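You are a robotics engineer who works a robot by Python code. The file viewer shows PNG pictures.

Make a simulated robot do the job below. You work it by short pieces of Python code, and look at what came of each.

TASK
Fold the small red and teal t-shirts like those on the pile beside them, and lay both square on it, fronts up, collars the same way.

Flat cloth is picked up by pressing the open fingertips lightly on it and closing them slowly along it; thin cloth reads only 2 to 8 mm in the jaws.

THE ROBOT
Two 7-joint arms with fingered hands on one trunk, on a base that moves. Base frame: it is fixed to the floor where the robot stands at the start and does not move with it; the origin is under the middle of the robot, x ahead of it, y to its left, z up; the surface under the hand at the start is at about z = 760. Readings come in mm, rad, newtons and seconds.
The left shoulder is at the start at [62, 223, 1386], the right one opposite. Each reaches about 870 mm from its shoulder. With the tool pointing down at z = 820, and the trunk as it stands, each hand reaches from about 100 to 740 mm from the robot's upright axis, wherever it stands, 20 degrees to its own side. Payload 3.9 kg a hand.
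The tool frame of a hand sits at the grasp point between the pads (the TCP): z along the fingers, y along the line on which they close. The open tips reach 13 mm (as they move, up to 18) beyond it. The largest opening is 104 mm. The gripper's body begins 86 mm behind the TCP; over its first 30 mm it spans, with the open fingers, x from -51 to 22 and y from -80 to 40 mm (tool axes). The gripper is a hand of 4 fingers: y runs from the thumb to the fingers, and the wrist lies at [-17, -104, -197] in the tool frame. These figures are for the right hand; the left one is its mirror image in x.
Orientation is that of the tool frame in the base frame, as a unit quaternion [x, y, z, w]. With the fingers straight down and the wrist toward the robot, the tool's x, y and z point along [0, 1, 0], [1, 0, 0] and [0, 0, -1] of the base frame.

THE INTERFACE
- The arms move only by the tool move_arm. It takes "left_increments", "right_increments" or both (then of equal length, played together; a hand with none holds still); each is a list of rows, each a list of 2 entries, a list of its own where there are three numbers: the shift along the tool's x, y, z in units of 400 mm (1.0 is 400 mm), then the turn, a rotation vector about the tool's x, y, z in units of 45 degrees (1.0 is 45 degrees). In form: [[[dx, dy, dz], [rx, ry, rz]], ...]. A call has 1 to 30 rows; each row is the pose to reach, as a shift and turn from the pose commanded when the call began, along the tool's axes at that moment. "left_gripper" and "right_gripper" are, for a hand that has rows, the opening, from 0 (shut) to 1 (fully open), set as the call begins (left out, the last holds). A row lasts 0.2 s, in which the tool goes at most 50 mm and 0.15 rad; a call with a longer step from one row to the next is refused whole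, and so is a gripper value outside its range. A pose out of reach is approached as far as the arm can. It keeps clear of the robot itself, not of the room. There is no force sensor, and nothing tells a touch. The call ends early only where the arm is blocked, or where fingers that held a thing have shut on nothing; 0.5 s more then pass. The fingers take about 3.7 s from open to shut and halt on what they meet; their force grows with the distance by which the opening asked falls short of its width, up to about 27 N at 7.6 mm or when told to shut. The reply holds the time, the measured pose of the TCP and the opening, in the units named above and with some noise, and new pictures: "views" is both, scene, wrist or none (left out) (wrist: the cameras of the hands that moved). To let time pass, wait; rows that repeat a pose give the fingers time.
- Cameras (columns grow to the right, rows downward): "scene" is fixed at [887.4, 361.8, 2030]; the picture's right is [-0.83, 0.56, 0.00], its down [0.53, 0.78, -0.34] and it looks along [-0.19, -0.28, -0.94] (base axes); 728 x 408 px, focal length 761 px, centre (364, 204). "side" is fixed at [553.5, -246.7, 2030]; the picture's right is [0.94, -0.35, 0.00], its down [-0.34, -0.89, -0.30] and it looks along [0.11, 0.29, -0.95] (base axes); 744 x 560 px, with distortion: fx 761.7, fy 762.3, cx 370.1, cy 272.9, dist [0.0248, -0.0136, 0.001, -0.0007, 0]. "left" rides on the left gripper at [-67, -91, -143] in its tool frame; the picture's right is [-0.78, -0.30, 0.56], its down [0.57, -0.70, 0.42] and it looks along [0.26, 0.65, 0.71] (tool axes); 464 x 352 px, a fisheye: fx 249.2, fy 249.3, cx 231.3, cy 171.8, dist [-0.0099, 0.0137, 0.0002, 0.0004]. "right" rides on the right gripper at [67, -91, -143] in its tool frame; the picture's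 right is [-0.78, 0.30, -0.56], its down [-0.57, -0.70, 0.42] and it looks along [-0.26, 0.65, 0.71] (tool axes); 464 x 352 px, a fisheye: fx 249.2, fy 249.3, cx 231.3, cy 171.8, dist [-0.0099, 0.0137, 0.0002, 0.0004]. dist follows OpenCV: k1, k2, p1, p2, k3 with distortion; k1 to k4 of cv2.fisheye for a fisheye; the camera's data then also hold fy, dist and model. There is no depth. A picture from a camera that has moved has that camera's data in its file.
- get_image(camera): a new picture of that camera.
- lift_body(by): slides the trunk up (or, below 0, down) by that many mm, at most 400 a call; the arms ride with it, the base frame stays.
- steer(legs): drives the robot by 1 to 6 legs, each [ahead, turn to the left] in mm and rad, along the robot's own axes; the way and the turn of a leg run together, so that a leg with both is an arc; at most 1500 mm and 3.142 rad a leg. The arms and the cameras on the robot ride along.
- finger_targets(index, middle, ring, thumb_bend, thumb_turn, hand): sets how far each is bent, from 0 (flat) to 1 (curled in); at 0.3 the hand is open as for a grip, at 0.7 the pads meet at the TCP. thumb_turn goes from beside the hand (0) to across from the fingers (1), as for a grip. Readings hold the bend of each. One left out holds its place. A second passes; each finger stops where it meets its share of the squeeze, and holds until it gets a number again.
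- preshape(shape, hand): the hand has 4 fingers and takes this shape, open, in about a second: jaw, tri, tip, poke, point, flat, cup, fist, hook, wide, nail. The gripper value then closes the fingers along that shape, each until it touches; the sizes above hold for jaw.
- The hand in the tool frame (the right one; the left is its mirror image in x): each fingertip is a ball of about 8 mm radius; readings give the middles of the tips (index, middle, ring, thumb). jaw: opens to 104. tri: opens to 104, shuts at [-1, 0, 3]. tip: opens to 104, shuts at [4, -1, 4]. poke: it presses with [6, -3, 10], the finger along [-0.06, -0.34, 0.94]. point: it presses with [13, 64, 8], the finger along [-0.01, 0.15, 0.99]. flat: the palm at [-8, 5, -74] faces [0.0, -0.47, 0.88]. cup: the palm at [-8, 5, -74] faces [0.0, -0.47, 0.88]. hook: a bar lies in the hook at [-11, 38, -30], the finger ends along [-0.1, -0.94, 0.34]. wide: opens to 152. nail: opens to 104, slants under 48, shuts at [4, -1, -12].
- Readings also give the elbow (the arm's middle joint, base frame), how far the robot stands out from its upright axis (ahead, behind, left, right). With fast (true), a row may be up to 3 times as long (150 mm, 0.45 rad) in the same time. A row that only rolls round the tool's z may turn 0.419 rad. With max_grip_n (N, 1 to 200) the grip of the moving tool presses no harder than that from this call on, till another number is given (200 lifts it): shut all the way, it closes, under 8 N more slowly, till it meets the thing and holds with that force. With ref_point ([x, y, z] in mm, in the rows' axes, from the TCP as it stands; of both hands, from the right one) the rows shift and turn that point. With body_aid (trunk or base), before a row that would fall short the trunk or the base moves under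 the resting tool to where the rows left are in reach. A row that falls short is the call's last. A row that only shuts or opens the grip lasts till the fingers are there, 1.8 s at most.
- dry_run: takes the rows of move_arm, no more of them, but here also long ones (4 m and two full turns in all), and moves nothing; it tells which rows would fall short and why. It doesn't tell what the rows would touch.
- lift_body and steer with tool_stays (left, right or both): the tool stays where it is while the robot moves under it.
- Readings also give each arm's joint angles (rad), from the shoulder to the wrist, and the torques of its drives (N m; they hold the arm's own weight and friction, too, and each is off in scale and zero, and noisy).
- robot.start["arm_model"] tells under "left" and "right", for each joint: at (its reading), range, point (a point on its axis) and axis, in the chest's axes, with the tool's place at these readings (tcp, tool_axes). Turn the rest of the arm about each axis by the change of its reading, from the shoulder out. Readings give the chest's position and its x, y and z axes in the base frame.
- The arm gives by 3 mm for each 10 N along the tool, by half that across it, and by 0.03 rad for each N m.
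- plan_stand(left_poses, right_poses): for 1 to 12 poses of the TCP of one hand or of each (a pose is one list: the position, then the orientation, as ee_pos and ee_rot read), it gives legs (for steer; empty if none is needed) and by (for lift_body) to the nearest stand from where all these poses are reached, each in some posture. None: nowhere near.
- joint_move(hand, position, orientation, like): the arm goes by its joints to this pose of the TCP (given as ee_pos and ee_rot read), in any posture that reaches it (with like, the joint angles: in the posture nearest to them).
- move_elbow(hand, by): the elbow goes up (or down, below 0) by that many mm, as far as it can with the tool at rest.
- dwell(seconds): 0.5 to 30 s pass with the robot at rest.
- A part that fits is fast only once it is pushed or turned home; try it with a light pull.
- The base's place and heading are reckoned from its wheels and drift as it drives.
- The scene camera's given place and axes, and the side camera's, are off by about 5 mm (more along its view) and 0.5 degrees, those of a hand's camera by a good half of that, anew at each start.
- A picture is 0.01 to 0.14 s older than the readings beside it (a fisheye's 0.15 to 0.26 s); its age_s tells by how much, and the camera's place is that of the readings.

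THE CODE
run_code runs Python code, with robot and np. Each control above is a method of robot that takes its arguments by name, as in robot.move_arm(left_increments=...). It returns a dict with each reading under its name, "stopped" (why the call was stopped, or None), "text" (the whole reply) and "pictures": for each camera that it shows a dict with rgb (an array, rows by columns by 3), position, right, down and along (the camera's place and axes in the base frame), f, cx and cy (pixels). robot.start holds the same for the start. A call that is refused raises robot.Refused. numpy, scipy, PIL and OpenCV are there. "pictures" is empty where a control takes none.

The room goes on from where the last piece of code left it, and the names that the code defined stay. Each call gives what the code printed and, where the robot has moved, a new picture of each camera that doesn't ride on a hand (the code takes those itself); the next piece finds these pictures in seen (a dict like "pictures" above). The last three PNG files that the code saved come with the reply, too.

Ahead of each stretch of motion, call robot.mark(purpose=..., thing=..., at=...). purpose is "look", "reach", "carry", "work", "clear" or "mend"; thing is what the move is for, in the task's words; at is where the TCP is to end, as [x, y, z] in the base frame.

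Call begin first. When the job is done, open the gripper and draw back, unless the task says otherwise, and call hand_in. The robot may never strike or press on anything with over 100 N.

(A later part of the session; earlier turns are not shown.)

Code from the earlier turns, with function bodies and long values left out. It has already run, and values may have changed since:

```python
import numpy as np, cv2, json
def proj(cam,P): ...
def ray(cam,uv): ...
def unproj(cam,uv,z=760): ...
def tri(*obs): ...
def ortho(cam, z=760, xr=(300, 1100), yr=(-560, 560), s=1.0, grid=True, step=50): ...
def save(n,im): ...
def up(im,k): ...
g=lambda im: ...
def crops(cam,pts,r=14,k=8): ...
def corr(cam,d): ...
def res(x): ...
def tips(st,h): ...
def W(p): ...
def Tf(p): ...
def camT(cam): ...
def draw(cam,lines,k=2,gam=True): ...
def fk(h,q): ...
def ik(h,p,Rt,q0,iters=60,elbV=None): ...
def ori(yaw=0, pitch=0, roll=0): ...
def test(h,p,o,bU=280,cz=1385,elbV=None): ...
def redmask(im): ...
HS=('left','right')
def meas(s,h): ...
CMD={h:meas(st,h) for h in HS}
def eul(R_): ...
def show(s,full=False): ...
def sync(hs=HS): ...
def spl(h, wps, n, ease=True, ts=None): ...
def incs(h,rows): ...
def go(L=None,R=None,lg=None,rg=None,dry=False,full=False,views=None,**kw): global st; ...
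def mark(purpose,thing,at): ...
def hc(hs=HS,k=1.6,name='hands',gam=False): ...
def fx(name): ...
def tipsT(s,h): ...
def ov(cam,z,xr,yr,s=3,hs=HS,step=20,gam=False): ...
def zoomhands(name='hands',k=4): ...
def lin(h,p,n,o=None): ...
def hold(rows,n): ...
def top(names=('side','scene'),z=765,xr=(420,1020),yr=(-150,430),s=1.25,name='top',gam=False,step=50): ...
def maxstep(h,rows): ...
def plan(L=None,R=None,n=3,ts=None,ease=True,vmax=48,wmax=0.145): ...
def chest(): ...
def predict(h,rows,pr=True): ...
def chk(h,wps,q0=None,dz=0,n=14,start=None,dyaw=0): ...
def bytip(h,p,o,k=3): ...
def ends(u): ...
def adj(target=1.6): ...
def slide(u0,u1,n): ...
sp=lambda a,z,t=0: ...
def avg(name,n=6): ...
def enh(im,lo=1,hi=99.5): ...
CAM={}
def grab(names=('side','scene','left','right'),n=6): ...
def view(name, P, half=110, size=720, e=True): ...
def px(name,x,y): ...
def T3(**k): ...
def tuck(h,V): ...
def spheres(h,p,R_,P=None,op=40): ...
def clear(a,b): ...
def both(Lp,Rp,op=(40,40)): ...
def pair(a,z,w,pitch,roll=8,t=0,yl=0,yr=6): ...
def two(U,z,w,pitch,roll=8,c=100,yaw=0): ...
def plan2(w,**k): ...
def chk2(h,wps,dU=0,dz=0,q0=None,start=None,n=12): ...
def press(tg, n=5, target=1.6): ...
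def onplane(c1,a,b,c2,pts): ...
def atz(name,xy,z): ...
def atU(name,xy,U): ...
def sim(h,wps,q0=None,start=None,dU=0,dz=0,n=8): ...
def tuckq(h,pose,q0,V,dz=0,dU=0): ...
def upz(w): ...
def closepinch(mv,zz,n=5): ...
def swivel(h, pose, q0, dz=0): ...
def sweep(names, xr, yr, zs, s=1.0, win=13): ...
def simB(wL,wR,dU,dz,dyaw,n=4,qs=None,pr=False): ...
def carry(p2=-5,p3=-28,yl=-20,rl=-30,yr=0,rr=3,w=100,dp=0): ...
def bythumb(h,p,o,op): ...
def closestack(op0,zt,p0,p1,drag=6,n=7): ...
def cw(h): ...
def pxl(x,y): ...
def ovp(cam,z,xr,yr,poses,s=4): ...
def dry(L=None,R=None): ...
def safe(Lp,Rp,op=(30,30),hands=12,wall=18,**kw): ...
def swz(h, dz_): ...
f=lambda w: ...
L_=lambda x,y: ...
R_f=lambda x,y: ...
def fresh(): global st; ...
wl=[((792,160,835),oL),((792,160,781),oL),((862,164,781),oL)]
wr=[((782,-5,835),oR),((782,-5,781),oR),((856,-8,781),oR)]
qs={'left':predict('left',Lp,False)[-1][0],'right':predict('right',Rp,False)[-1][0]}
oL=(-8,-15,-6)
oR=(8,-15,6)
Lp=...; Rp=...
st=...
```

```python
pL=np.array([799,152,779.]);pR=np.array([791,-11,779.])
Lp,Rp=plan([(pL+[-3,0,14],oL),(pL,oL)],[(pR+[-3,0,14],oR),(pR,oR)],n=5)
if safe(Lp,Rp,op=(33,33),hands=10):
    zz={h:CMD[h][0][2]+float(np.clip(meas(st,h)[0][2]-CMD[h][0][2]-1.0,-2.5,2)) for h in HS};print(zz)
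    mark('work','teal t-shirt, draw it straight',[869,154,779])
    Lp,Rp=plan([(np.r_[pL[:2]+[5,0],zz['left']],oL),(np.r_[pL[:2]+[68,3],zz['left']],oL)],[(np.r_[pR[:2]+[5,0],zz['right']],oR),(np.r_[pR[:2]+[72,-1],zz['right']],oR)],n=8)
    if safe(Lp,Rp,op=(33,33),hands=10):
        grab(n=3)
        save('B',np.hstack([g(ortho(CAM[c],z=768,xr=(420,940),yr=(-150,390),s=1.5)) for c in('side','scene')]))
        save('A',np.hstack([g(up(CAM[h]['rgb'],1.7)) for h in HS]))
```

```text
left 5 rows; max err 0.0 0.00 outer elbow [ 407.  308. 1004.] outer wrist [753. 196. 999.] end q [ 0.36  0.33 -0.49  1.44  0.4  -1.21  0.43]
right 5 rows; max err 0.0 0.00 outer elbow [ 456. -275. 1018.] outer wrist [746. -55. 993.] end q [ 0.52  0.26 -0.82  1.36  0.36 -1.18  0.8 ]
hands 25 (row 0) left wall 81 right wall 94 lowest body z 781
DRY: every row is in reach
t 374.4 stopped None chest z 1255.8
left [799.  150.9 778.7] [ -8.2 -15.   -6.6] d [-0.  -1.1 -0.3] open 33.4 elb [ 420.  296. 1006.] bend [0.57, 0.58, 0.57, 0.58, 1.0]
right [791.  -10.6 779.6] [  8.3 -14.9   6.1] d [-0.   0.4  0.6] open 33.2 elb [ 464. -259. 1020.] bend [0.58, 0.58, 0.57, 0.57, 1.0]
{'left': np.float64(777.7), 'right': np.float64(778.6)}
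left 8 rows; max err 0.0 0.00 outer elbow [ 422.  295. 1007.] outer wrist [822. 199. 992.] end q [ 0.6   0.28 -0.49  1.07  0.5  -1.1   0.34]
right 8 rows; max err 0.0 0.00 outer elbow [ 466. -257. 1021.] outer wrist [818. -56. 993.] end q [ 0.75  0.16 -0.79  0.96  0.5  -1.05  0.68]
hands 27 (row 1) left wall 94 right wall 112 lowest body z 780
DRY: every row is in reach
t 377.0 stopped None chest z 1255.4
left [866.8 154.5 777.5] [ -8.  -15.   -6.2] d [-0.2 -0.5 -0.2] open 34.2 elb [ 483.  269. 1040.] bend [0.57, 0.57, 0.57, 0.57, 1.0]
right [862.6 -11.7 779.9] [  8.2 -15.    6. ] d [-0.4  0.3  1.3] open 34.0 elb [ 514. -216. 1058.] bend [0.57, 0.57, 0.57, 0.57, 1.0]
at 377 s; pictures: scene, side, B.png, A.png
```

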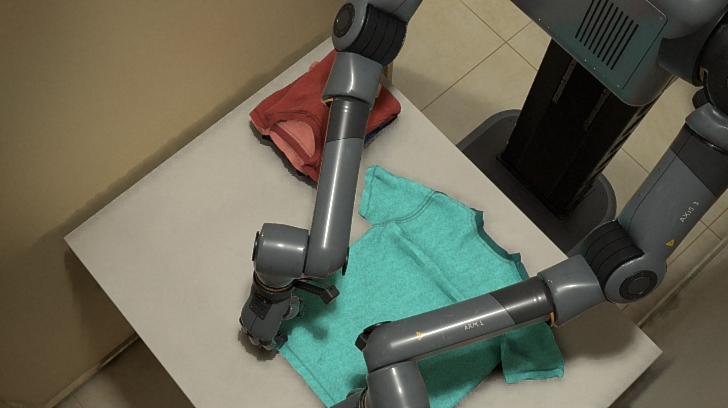

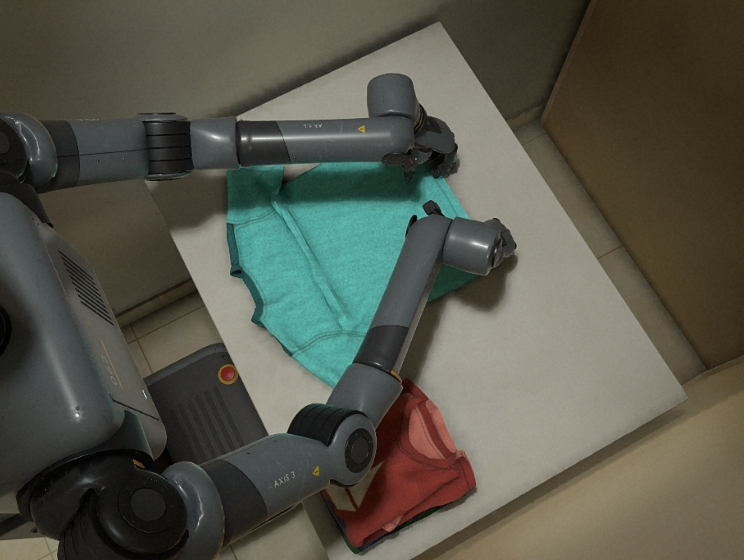

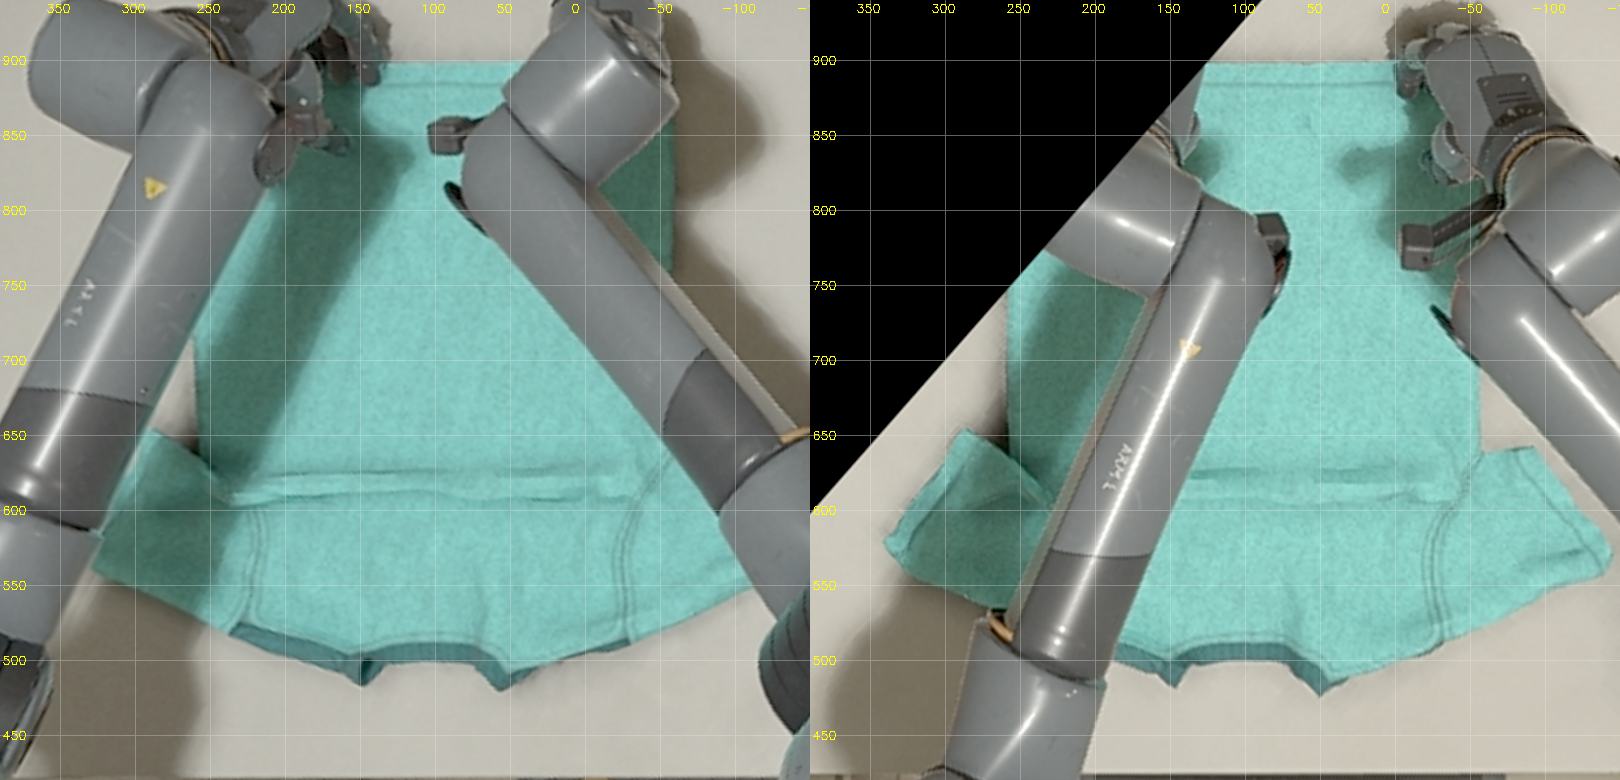

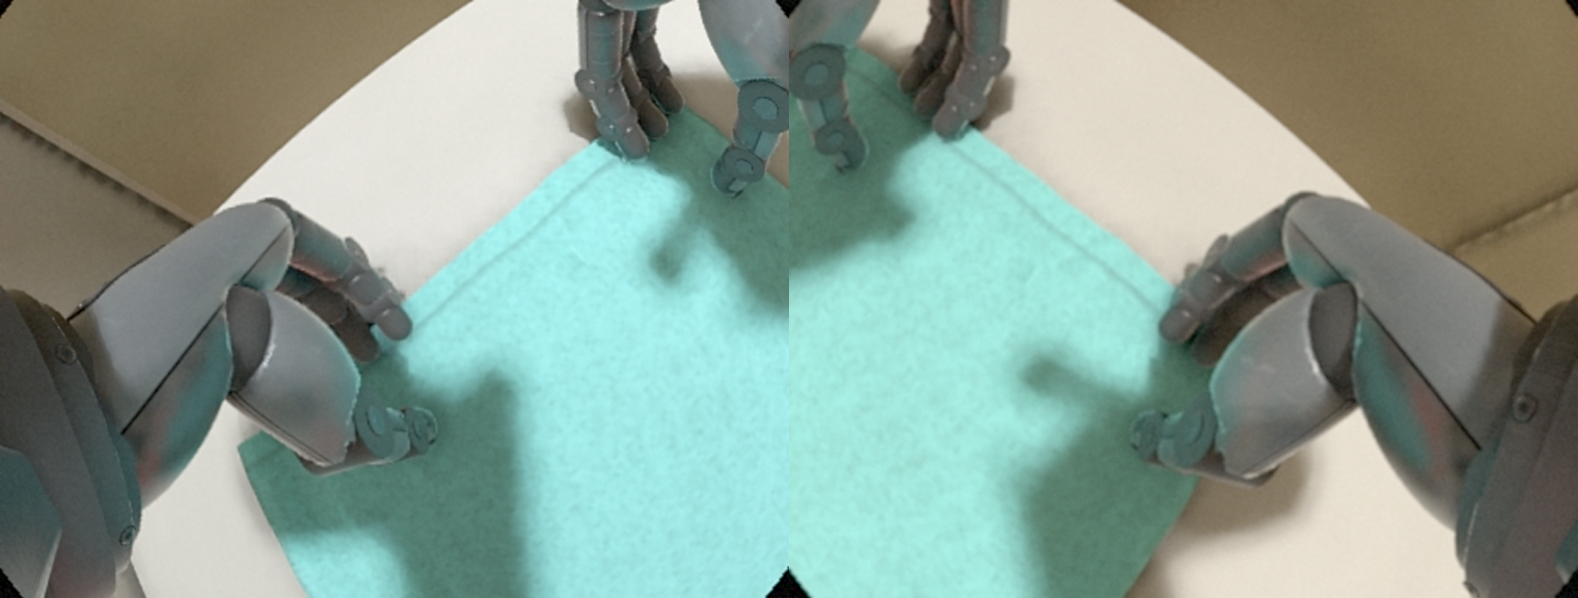

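```python
def onz(cam,uv,z):
    o,d=ray(cam,uv);return (o+d*(z-o[2])/d[2]).round()
print('hem corner L',onz(CAM['left'],(240/1.7,445/1.7),767),onz(CAM['left'],(305/1.7,595/1.7),767))
print('hem edge R',onz(CAM['left'],(690/1.7,108/1.7),767),onz(CAM['right'],((1200-789)/1.7,485/1.7),767))
save('A',np.hstack([g(enh(ortho(CAM['scene'],z=768,xr=(490,690),yr=(190,370),s=4,step=20))),g(enh(ortho(CAM['scene'],z=768,xr=(490,690),yr=(-190,-10),s=4,step=20)))]))
qs={h:np.array(st[h+'_joint angles']) for h in HS}
f=lambda w:[(np.array(p,float),o) for p,o in w]
wl=[((868,158,815),(-15,-12,-4)),((868,200,835),(-50,-5,0)),((868,232,812),(-76,1,0))]
wr=[((860,-12,815),(12,-12,4)),((720,60,870),(40,-5,0)),((604,303,815),(68,1,0))]
Lp,Rp=plan(f(wl),f(wr),n=12)
print(both(Lp,Rp));dry(Lp,Rp)
```

```text
hem corner L [891. 254. 767.] [804. 263. 767.]
hem edge R [877. -45. 767.] [830. -52. 767.]
left 15 rows; max err 0.0 0.00 outer elbow [ 487.  335. 1070.] outer wrist [ 858.  341. 1007.] end q [ 0.77  0.49 -0.42  0.83  1.35 -1.27 -1.32]
right 15 rows; max err 0.0 0.00 outer elbow [ 459. -285. 1023.] outer wrist [ 815.  -55. 1004.] end q [ 0.65 -0.16 -1.28  1.26  0.37 -0.91  0.32]
hands 31 (row 0) left wall 54 right wall 84 lowest body z 789
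(np.float64(31.38620707161256), np.float64(54.02189070929836), np.float64(84.29719229077114), np.float64(0.02476044441241884))
DRY: every row is in reach
at 377 s; pictures: scene, side, A.png
```

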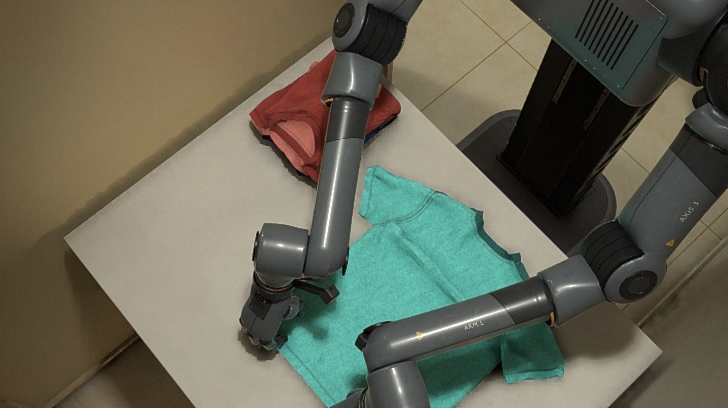

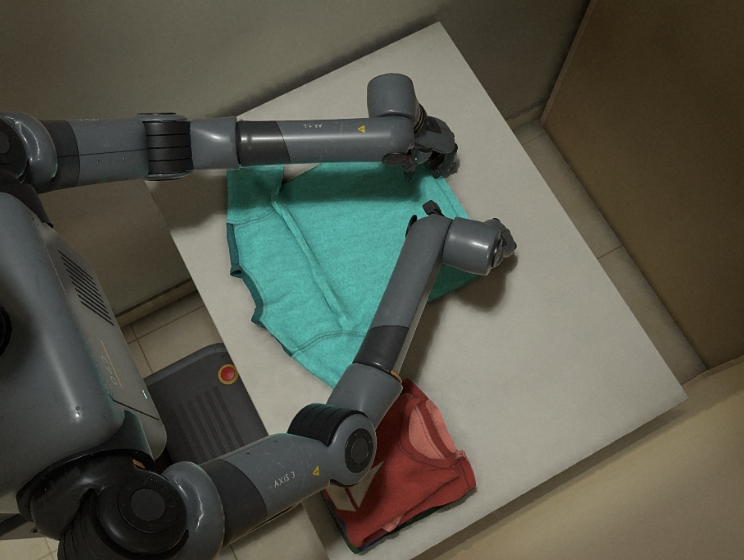

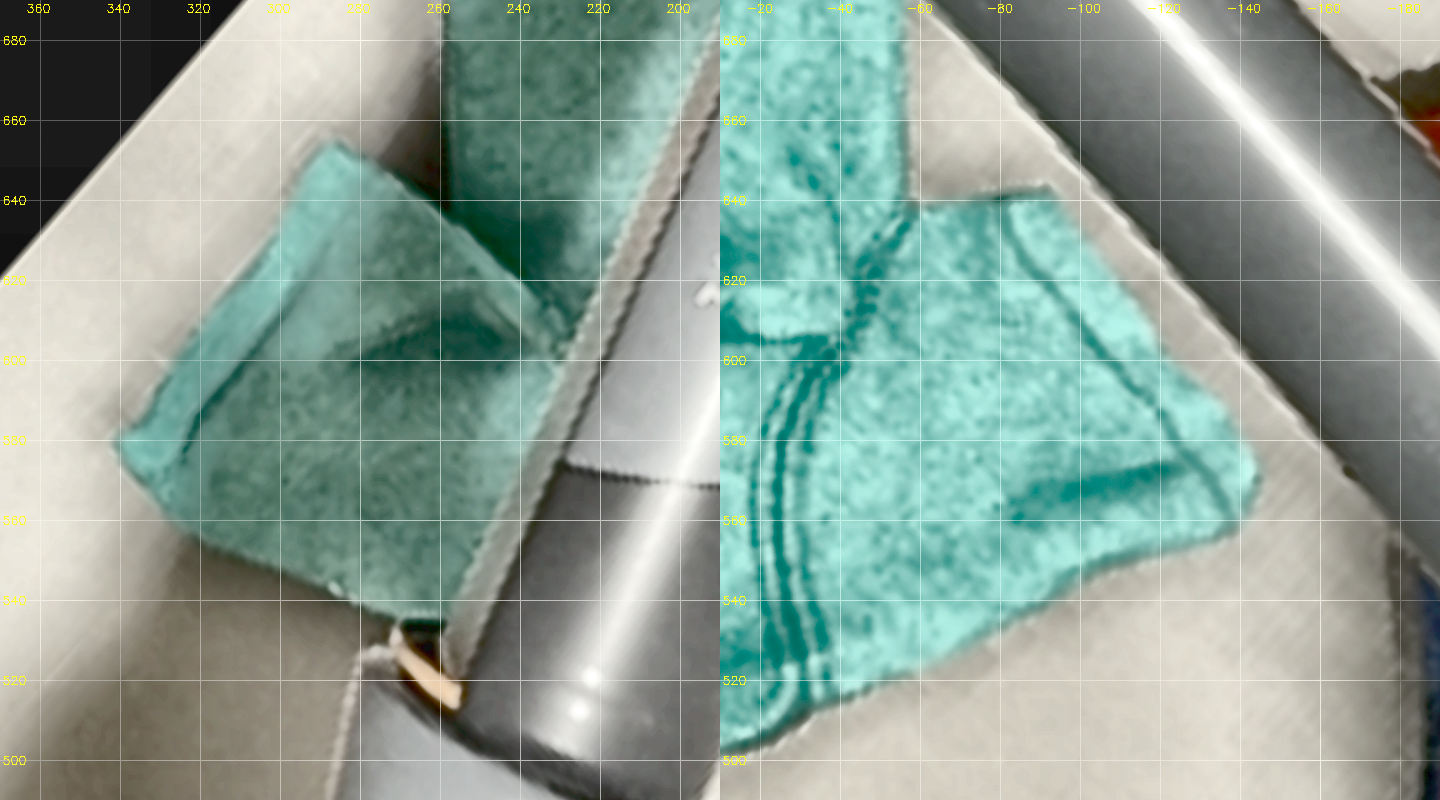

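```python
pL=np.array([864,228,771.]);oL=(-77,1,0);pR=np.array([588,300,773.]);oR=(65,1,0)
wl=[((868,157,808),(-13,-13,-4)),((866,200,830),(-50,-5,0)),(pL+[0,0,16],oL)]
wr=[((860,-12,810),(11,-13,4)),((705,85,865),(40,-5,0)),(pR+[0,0,20],oR)]
Lp,Rp=plan(f(wl),f(wr),n=14)
mark('reach','teal t-shirt, left side and sleeve',pL)
if safe(Lp,Rp,lg=0.29,rg=0.29):
    grab(n=3)
    save('A',np.hstack([g(enh(ov(CAM['left'],767,(810,930),(170,290),s=6,hs=['left']))),g(enh(ov(CAM['right'],768,(540,660),(240,360),s=6,hs=['right'])))]))
    save('B',np.hstack([g(ortho(CAM[c],z=768,xr=(420,940),yr=(-150,390),s=1.5)) for c in('side','scene')]))
```

```text
left 15 rows; max err 0.0 0.00 outer elbow [ 480.  334. 1064.] outer wrist [856. 337. 982.] end q [ 0.8   0.44 -0.43  0.71  1.37 -1.24 -1.41]
right 15 rows; max err 0.0 0.00 outer elbow [ 461. -272. 1021.] outer wrist [ 815.  -55. 1004.] end q [ 0.59 -0.16 -1.33  1.24  0.27 -0.88  0.42]
hands 30 (row 0) left wall 55 right wall 97 lowest body z 791
DRY: every row is in reach
t 380.6 stopped None chest z 1255.2
left [863.8 227.  785.1] [-77.    1.5  -0.1] d [-0.2 -1.  -1.9] open 29.1 elb [ 525.  304. 1096.] bend [0.58, 0.58, 0.58, 0.6, 1.0]
right [586.8 299.  792.1] [65.2  0.9 -0.1] d [-1.2 -1.  -0.9] open 31.5 elb [ 476. -142. 1039.] bend [0.58, 0.59, 0.58, 0.57, 1.0]
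at 381 s; pictures: scene, side, A.png, B.png
```

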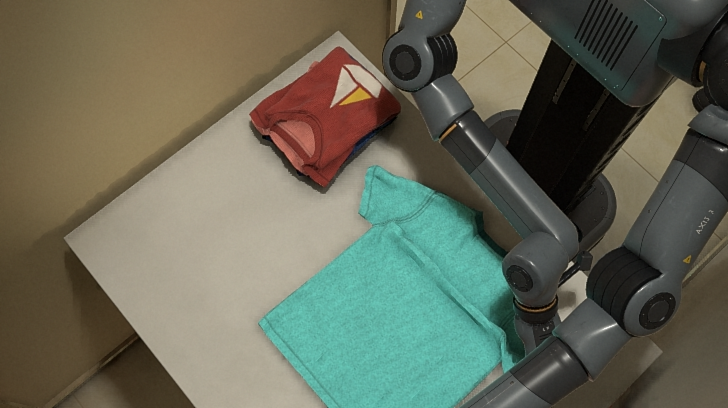

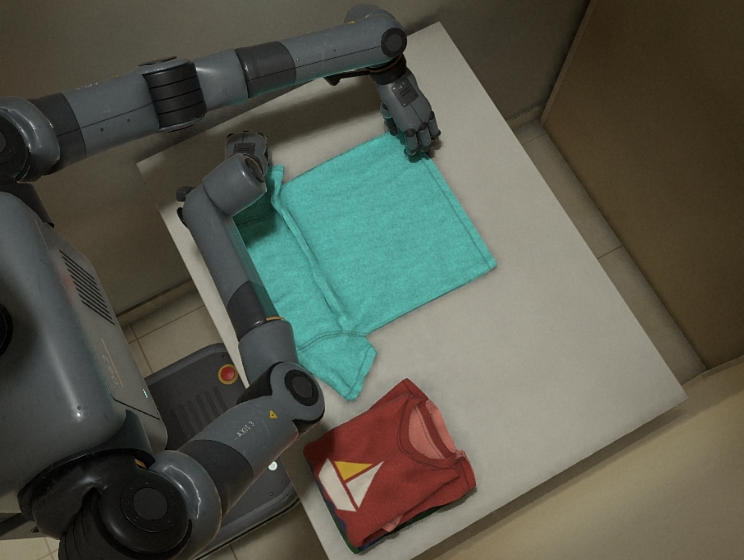

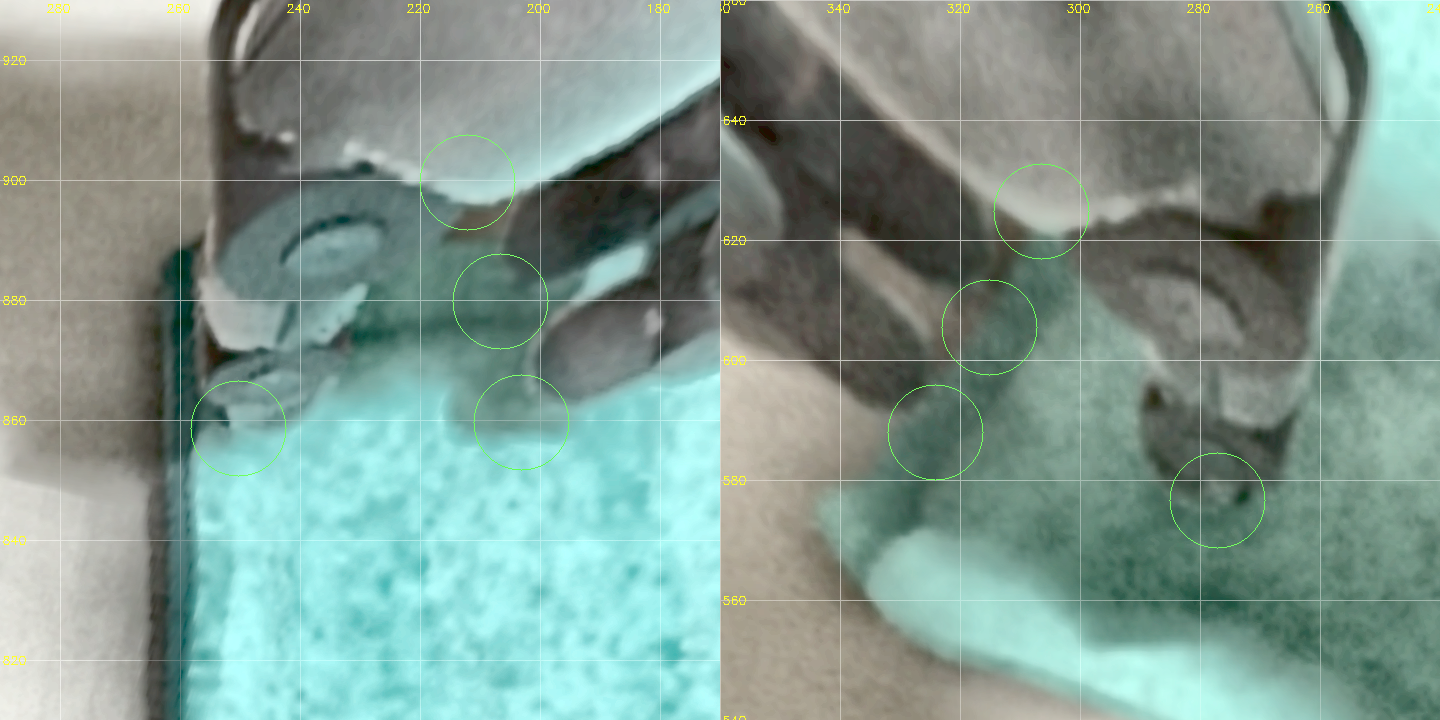

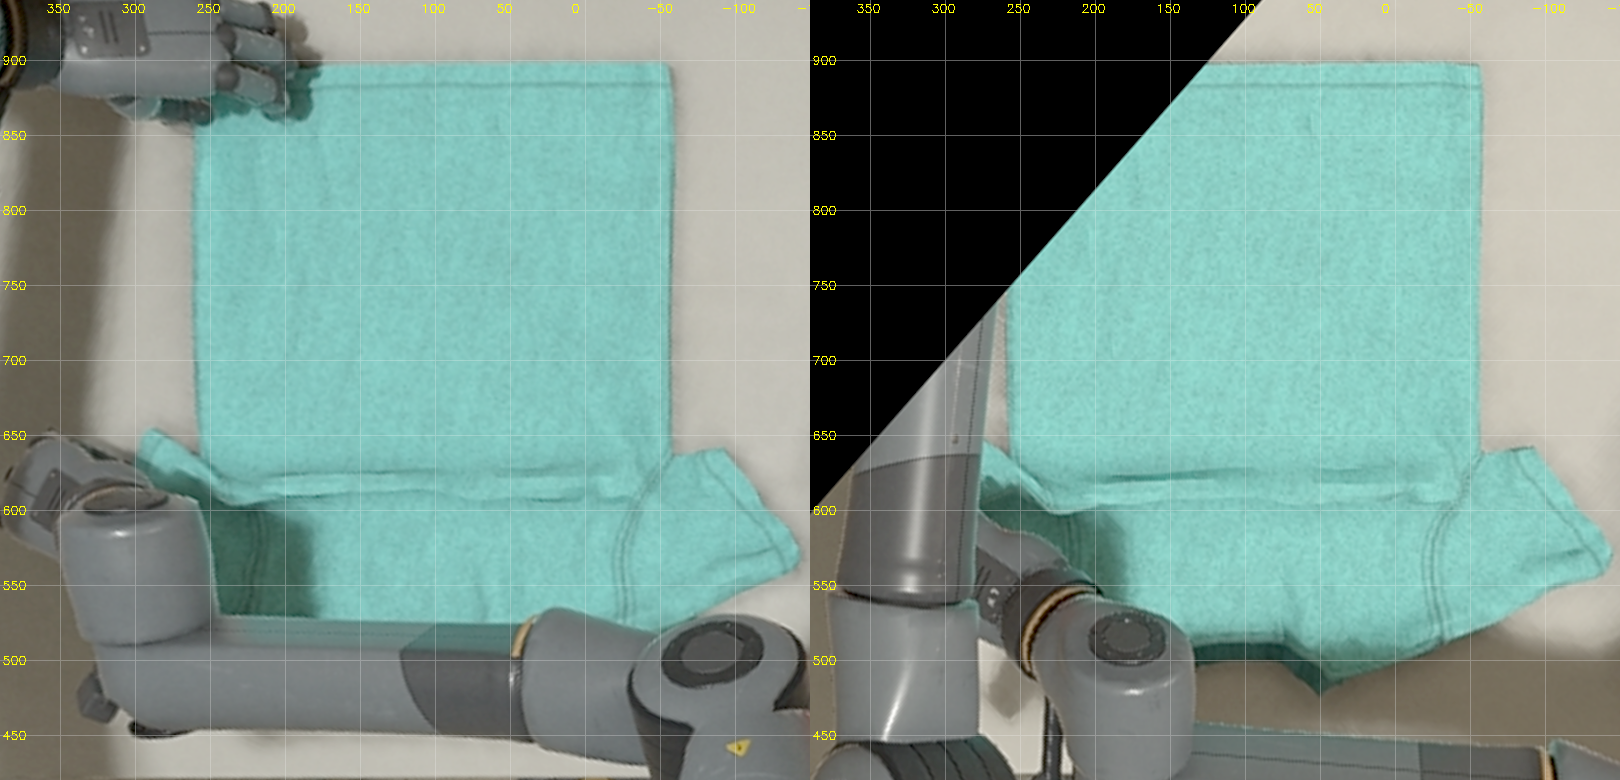

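```python
pL=np.array([864,235,771.5]);pR=np.array([587.5,299.5,772.5])
Lp,Rp=plan([(pL+[0,0,8],oL),(pL,oL)],[(pR+[0,0,9],oR),(pR,oR)],n=4)
if safe(Lp,Rp):
    zz={h:CMD[h][0][2]+float(np.clip(meas(st,h)[0][2]-CMD[h][0][2]-1.3,-2.5,2)) for h in HS};print(zz)
    T0={h:tipsT(st,h) for h in HS};print(T0)
    closepinch({'left':11,'right':-11},zz)
    grab(('left','right'),n=3)
    save('A',np.hstack([g(view(h,CMD[h][0],half=60)) for h in HS]))
```

```text
left 4 rows; max err 0.0 0.00 outer elbow [ 525.  305. 1096.] outer wrist [856. 344. 966.] end q [ 0.85  0.41 -0.42  0.55  1.38 -1.22 -1.51]
right 4 rows; max err 0.0 0.00 outer elbow [ 475. -140. 1039.] outer wrist [557. 195. 967.] end q [ 0.71 -0.12 -1.47  1.2   0.33 -0.78  0.58]
hands 41 (row 0) left wall 60 right wall 229 lowest body z 788
DRY: every row is in reach
t 381.8 stopped None chest z 1255.8
left [864.2 233.8 770.6] [-77.    1.3  -0.1] d [ 0.2 -1.2 -0.9] open 29.3 elb [ 542.  286. 1112.] bend [0.58, 0.58, 0.58, 0.59, 1.0]
right [586.  299.4 774.2] [65.2  1.   0. ] d [-1.5 -0.1  1.7] open 30.6 elb [ 490. -138. 1053.] bend [0.59, 0.59, 0.58, 0.58, 1.0]
{'left': np.float64(769.3000000000001), 'right': np.float64(772.9000000000001)}
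{'left': array([[859.976, 209.825, 766.51 ],
       [880.199, 213.365, 766.795],
       [899.884, 218.82 , 771.038],
       [858.957, 257.437, 767.065]]), 'right': array([[587.111, 324.458, 771.728],
       [604.477, 315.55 , 771.998],
       [623.884, 306.767, 773.985],
       [576.283, 276.93 , 770.657]])}
t 383.7 stopped None chest z 1255.4
left [867.1 223.8 769.7] [-77.    1.1   0. ] d [ 0.6 -0.4  0.4] open 0.4 elb [ 547.  275. 1117.] bend [0.71, 0.72, 0.71, 0.65, 1.0]
   tips [[-7.8, 1.3, 2.6], [11.1, -0.1, 2.8], [29.6, 1.4, 1.0], [0.3, -15.1, 2.6]] tq [16.97, 4.5, 2.36, 5.0, 0.25, 0.11, -0.04] q [0.915, 0.361, -0.417, 0.436, 1.381, -1.199, -1.548]
right [580.5 289.6 774.7] [65.2  1.   0. ] d [-2.3  0.1  1.8] open 0.0 elb [ 515. -147. 1074.] bend [0.69, 0.7, 0.71, 0.7, 1.0]
   tips [[7.5, 4.0, 4.4], [-11.8, 5.2, 5.1], [-28.7, 0.8, 0.9], [-1.8, -9.5, 3.7]] tq [8.14, -2.55, 7.98, 3.7, -0.62, 0.03, -0.09] q [0.93, -0.04, -1.682, 1.288, 0.398, -0.705, 0.876]
at 384 s; pictures: scene, side, A.png
```

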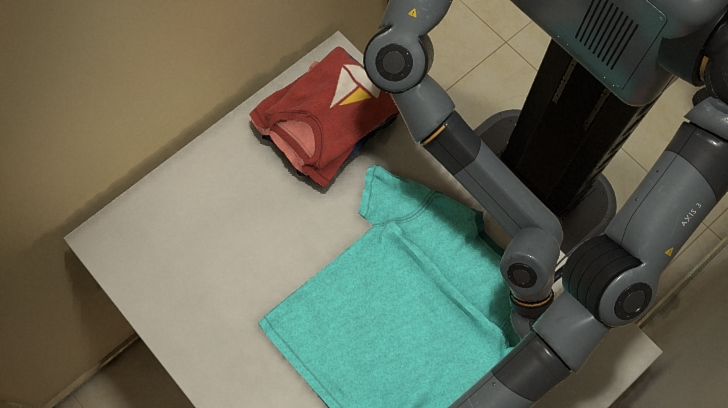

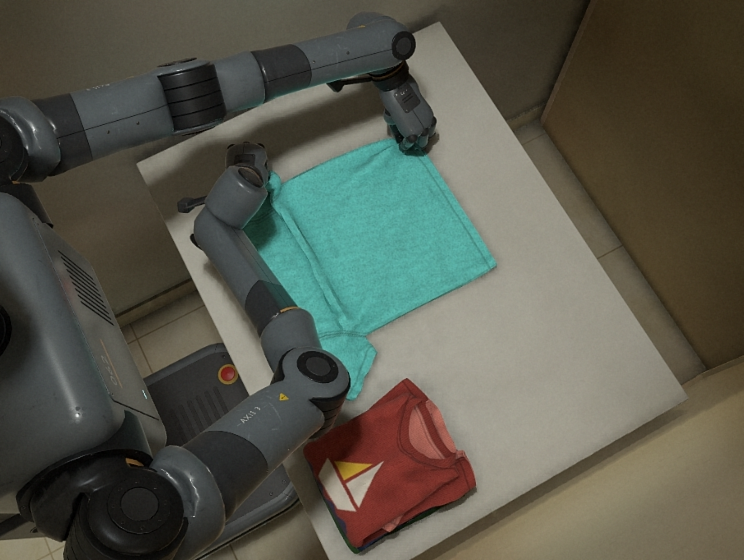

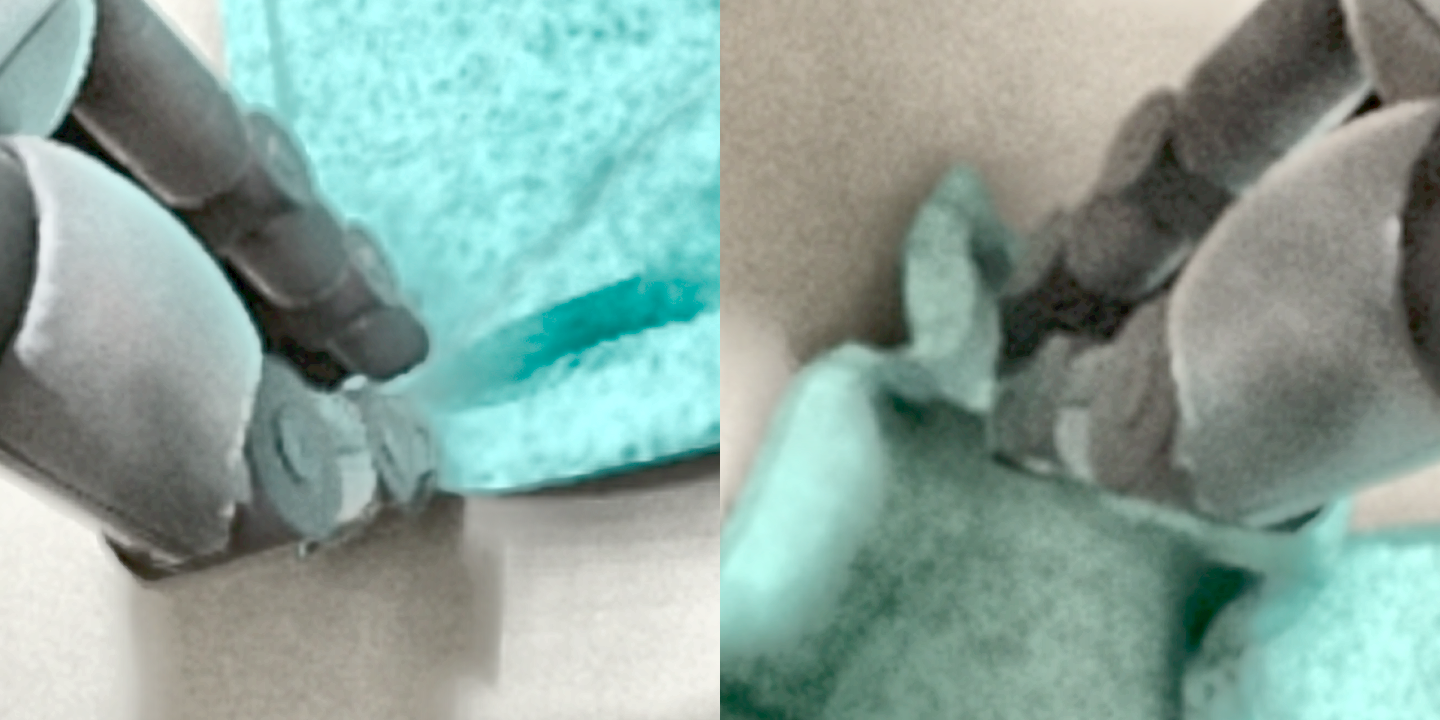

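```python
wl=[((866,212,796),(-78,-8,0)),((865,190,808),(-79,-20,0)),((864,172,803),(-80,-30,0)),((864,161,795),(-80,-35,0))]
wr=[((581,268,820),(70,0,0)),((582,215,848),(76,0,0)),((583,168,832),(80,0,0)),((584,146,799),(82,0,0))]
Lp,Rp=plan(f(wl),f(wr),n=11,ts=[0.25,0.52,0.78,1])
mark('work','teal t-shirt, fold the left side in',wr[-1][0])
if safe(Lp,Rp,op=(2,2)):
    grab(n=3)
    save('A',np.hstack([g(up(CAM[h]['rgb'],1.7)) for h in HS]))
    save('B',np.hstack([g(ortho(CAM[c],z=772,xr=(420,940),yr=(-150,390),s=1.5)) for c in('side','scene')]))
```

```text
left 11 rows; max err 0.0 0.00 outer elbow [ 525.  296. 1094.] outer wrist [859. 329. 970.] end q [ 1.03  0.16 -0.83  0.52  0.93 -1.28 -0.96]
right 11 rows; max err 0.0 0.00 outer elbow [ 556. -283. 1128.] outer wrist [586.  40. 996.] end q [ 1.04  0.48 -1.74  1.81  0.61 -0.57  0.54]
hands 37 (row 2) left wall 75 right wall 86 lowest body z 791
DRY: every row is in reach
t 387.3 stopped None chest z 1256.3
left [864.4 159.9 793.9] [-80.2 -34.9  -0.4] d [ 0.4 -1.1 -1.1] open 0.0 elb [ 558.  196. 1128.] bend [0.71, 0.72, 0.71, 0.66, 1.0]
right [583.8 145.  798.9] [82.4  0.1  0.1] d [-0.2 -1.  -0.1] open 0.0 elb [ 556. -284. 1127.] bend [0.69, 0.7, 0.72, 0.7, 1.0]
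at 387 s; pictures: scene, side, A.png, B.png
```

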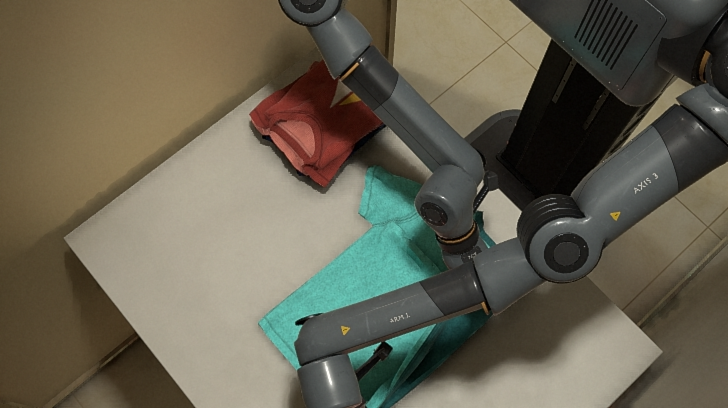

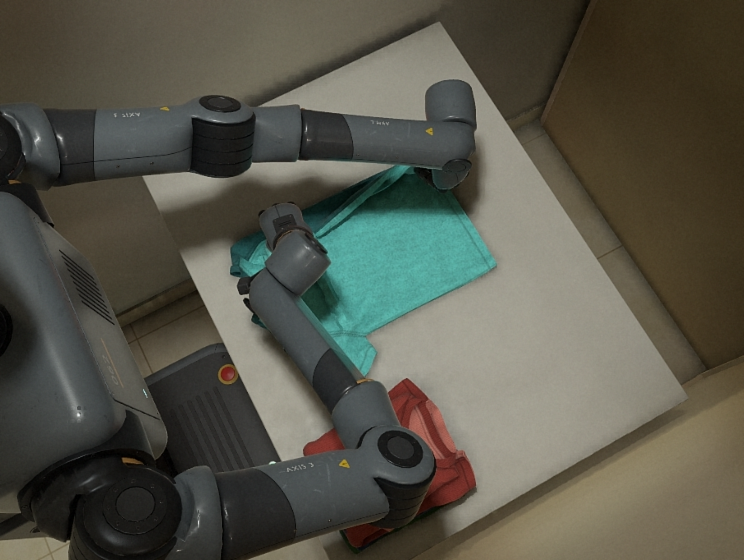

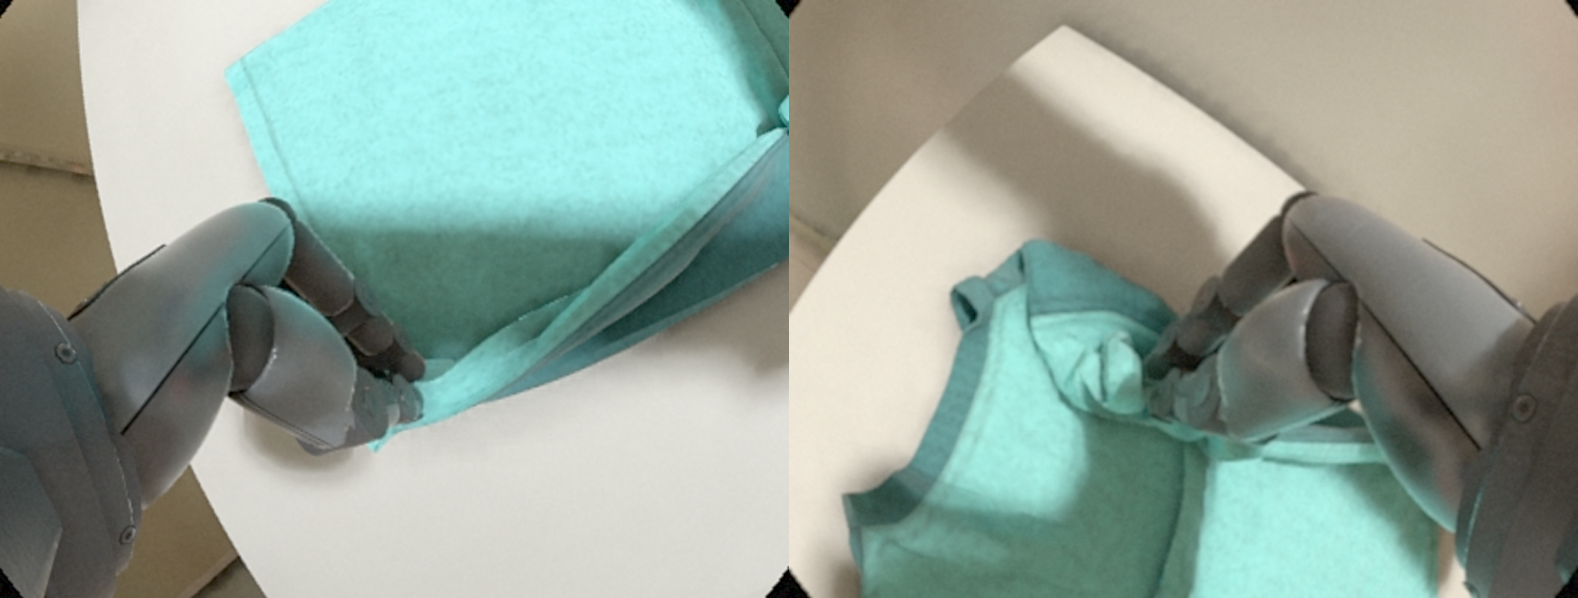

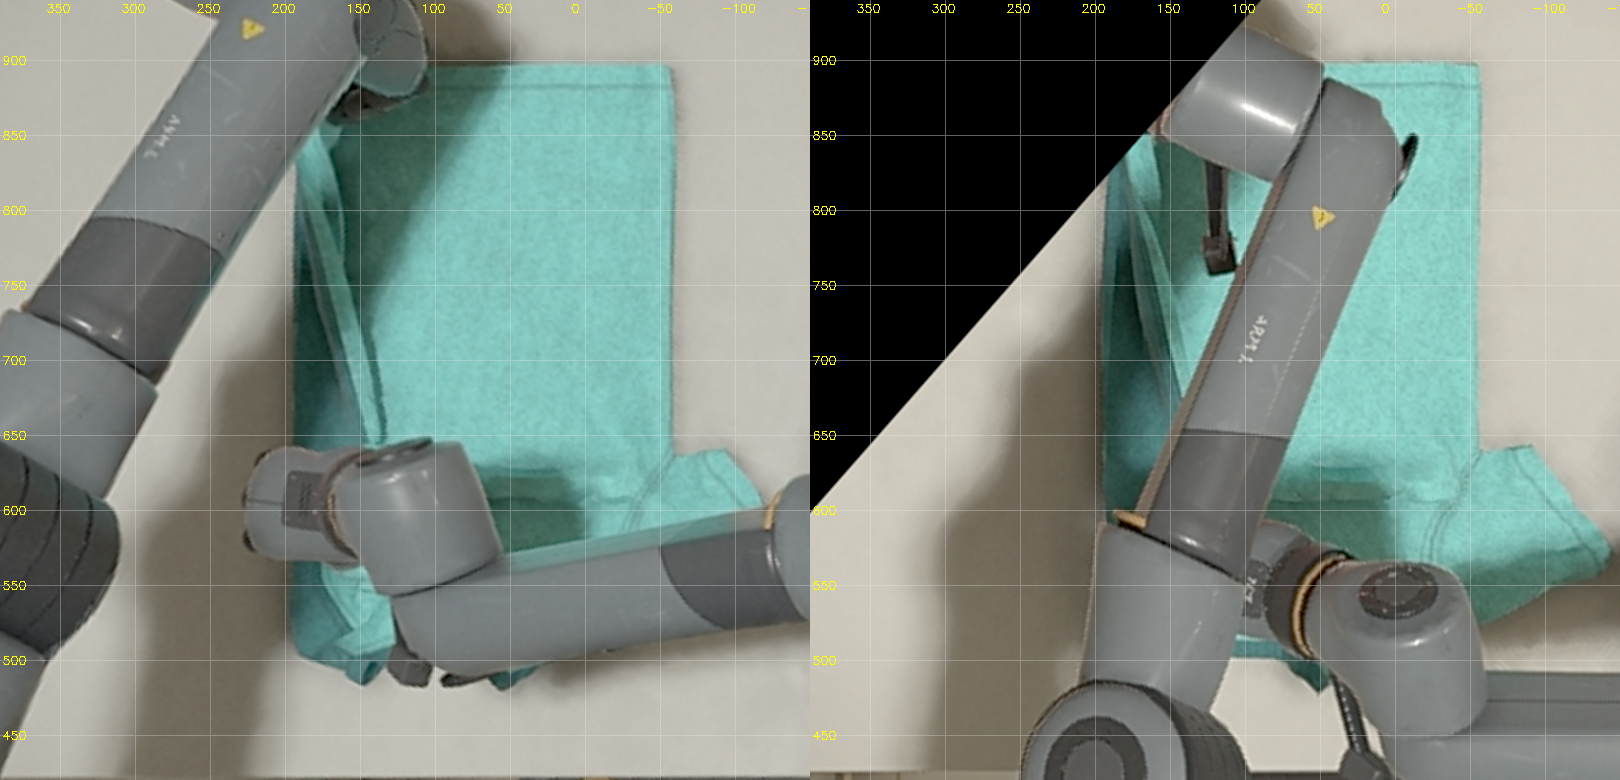

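```python
mark('work','teal t-shirt, smooth the left flap',[864,85,800])
L1=lin('left',np.array([864,157,795.]),3,(-80,-28,0));R1=lin('right',np.array([584,141,797.]),3,(82,-8,0))
sv=dict(CMD);CMD['left']=L1[-1];CMD['right']=R1[-1]
wl=[((864,142,786),(-79,-4,0)),((864,108,785),(-78,0,0)),((864,82,800),(-77,0,0)),((864,72,822),(-76,0,0))]
wr=[((585,122,796),(82,-16,0)),((587,85,796),(80,-18,0)),((590,60,806),(77,-18,0)),((596,50,828),(72,-16,0))]
L2,R2=plan(f(wl),f(wr),n=9,ts=[0.3,0.6,0.82,1])
CMD.update(sv)
if safe(L1+L2,R1+R2,lg=0.3,rg=0.3):
    grab(n=3)
    save('A',np.hstack([g(up(CAM[h]['rgb'],1.7)) for h in HS]))
    save('B',np.hstack([g(ortho(CAM[c],z=772,xr=(420,940),yr=(-150,390),s=1.5)) for c in('side','scene')]))
```

```text
left 16 rows; max err 0.0 0.00 outer elbow [ 526.  270. 1085.] outer wrist [862. 233. 987.] end q [ 0.76  0.28 -0.51  1.02  1.13 -1.18 -0.98]
right 16 rows; max err 0.0 0.00 outer elbow [ 571. -320. 1186.] outer wrist [ 598.    1. 1046.] end q [ 1.19  0.66 -1.77  2.02  0.82 -0.84  0.63]
hands 74 (row 2) left wall 119 right wall 49 lowest body z 786
DRY: every row is in reach
t 390.9 stopped None chest z 1255.1
left [864.   71.3 821.1] [-76.3   0.2  -0.4] d [-0.  -0.7 -0.9] open 31.7 elb [ 520.  263. 1074.] bend [0.58, 0.58, 0.58, 0.58, 1.0]
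right [595.7  49.6 827.8] [ 72.1 -16.3   0.1] d [-0.3 -0.4 -0.2] open 33.2 elb [ 572. -318. 1189.] bend [0.58, 0.58, 0.58, 0.57, 1.0]
at 391 s; pictures: scene, side, A.png, B.png
```

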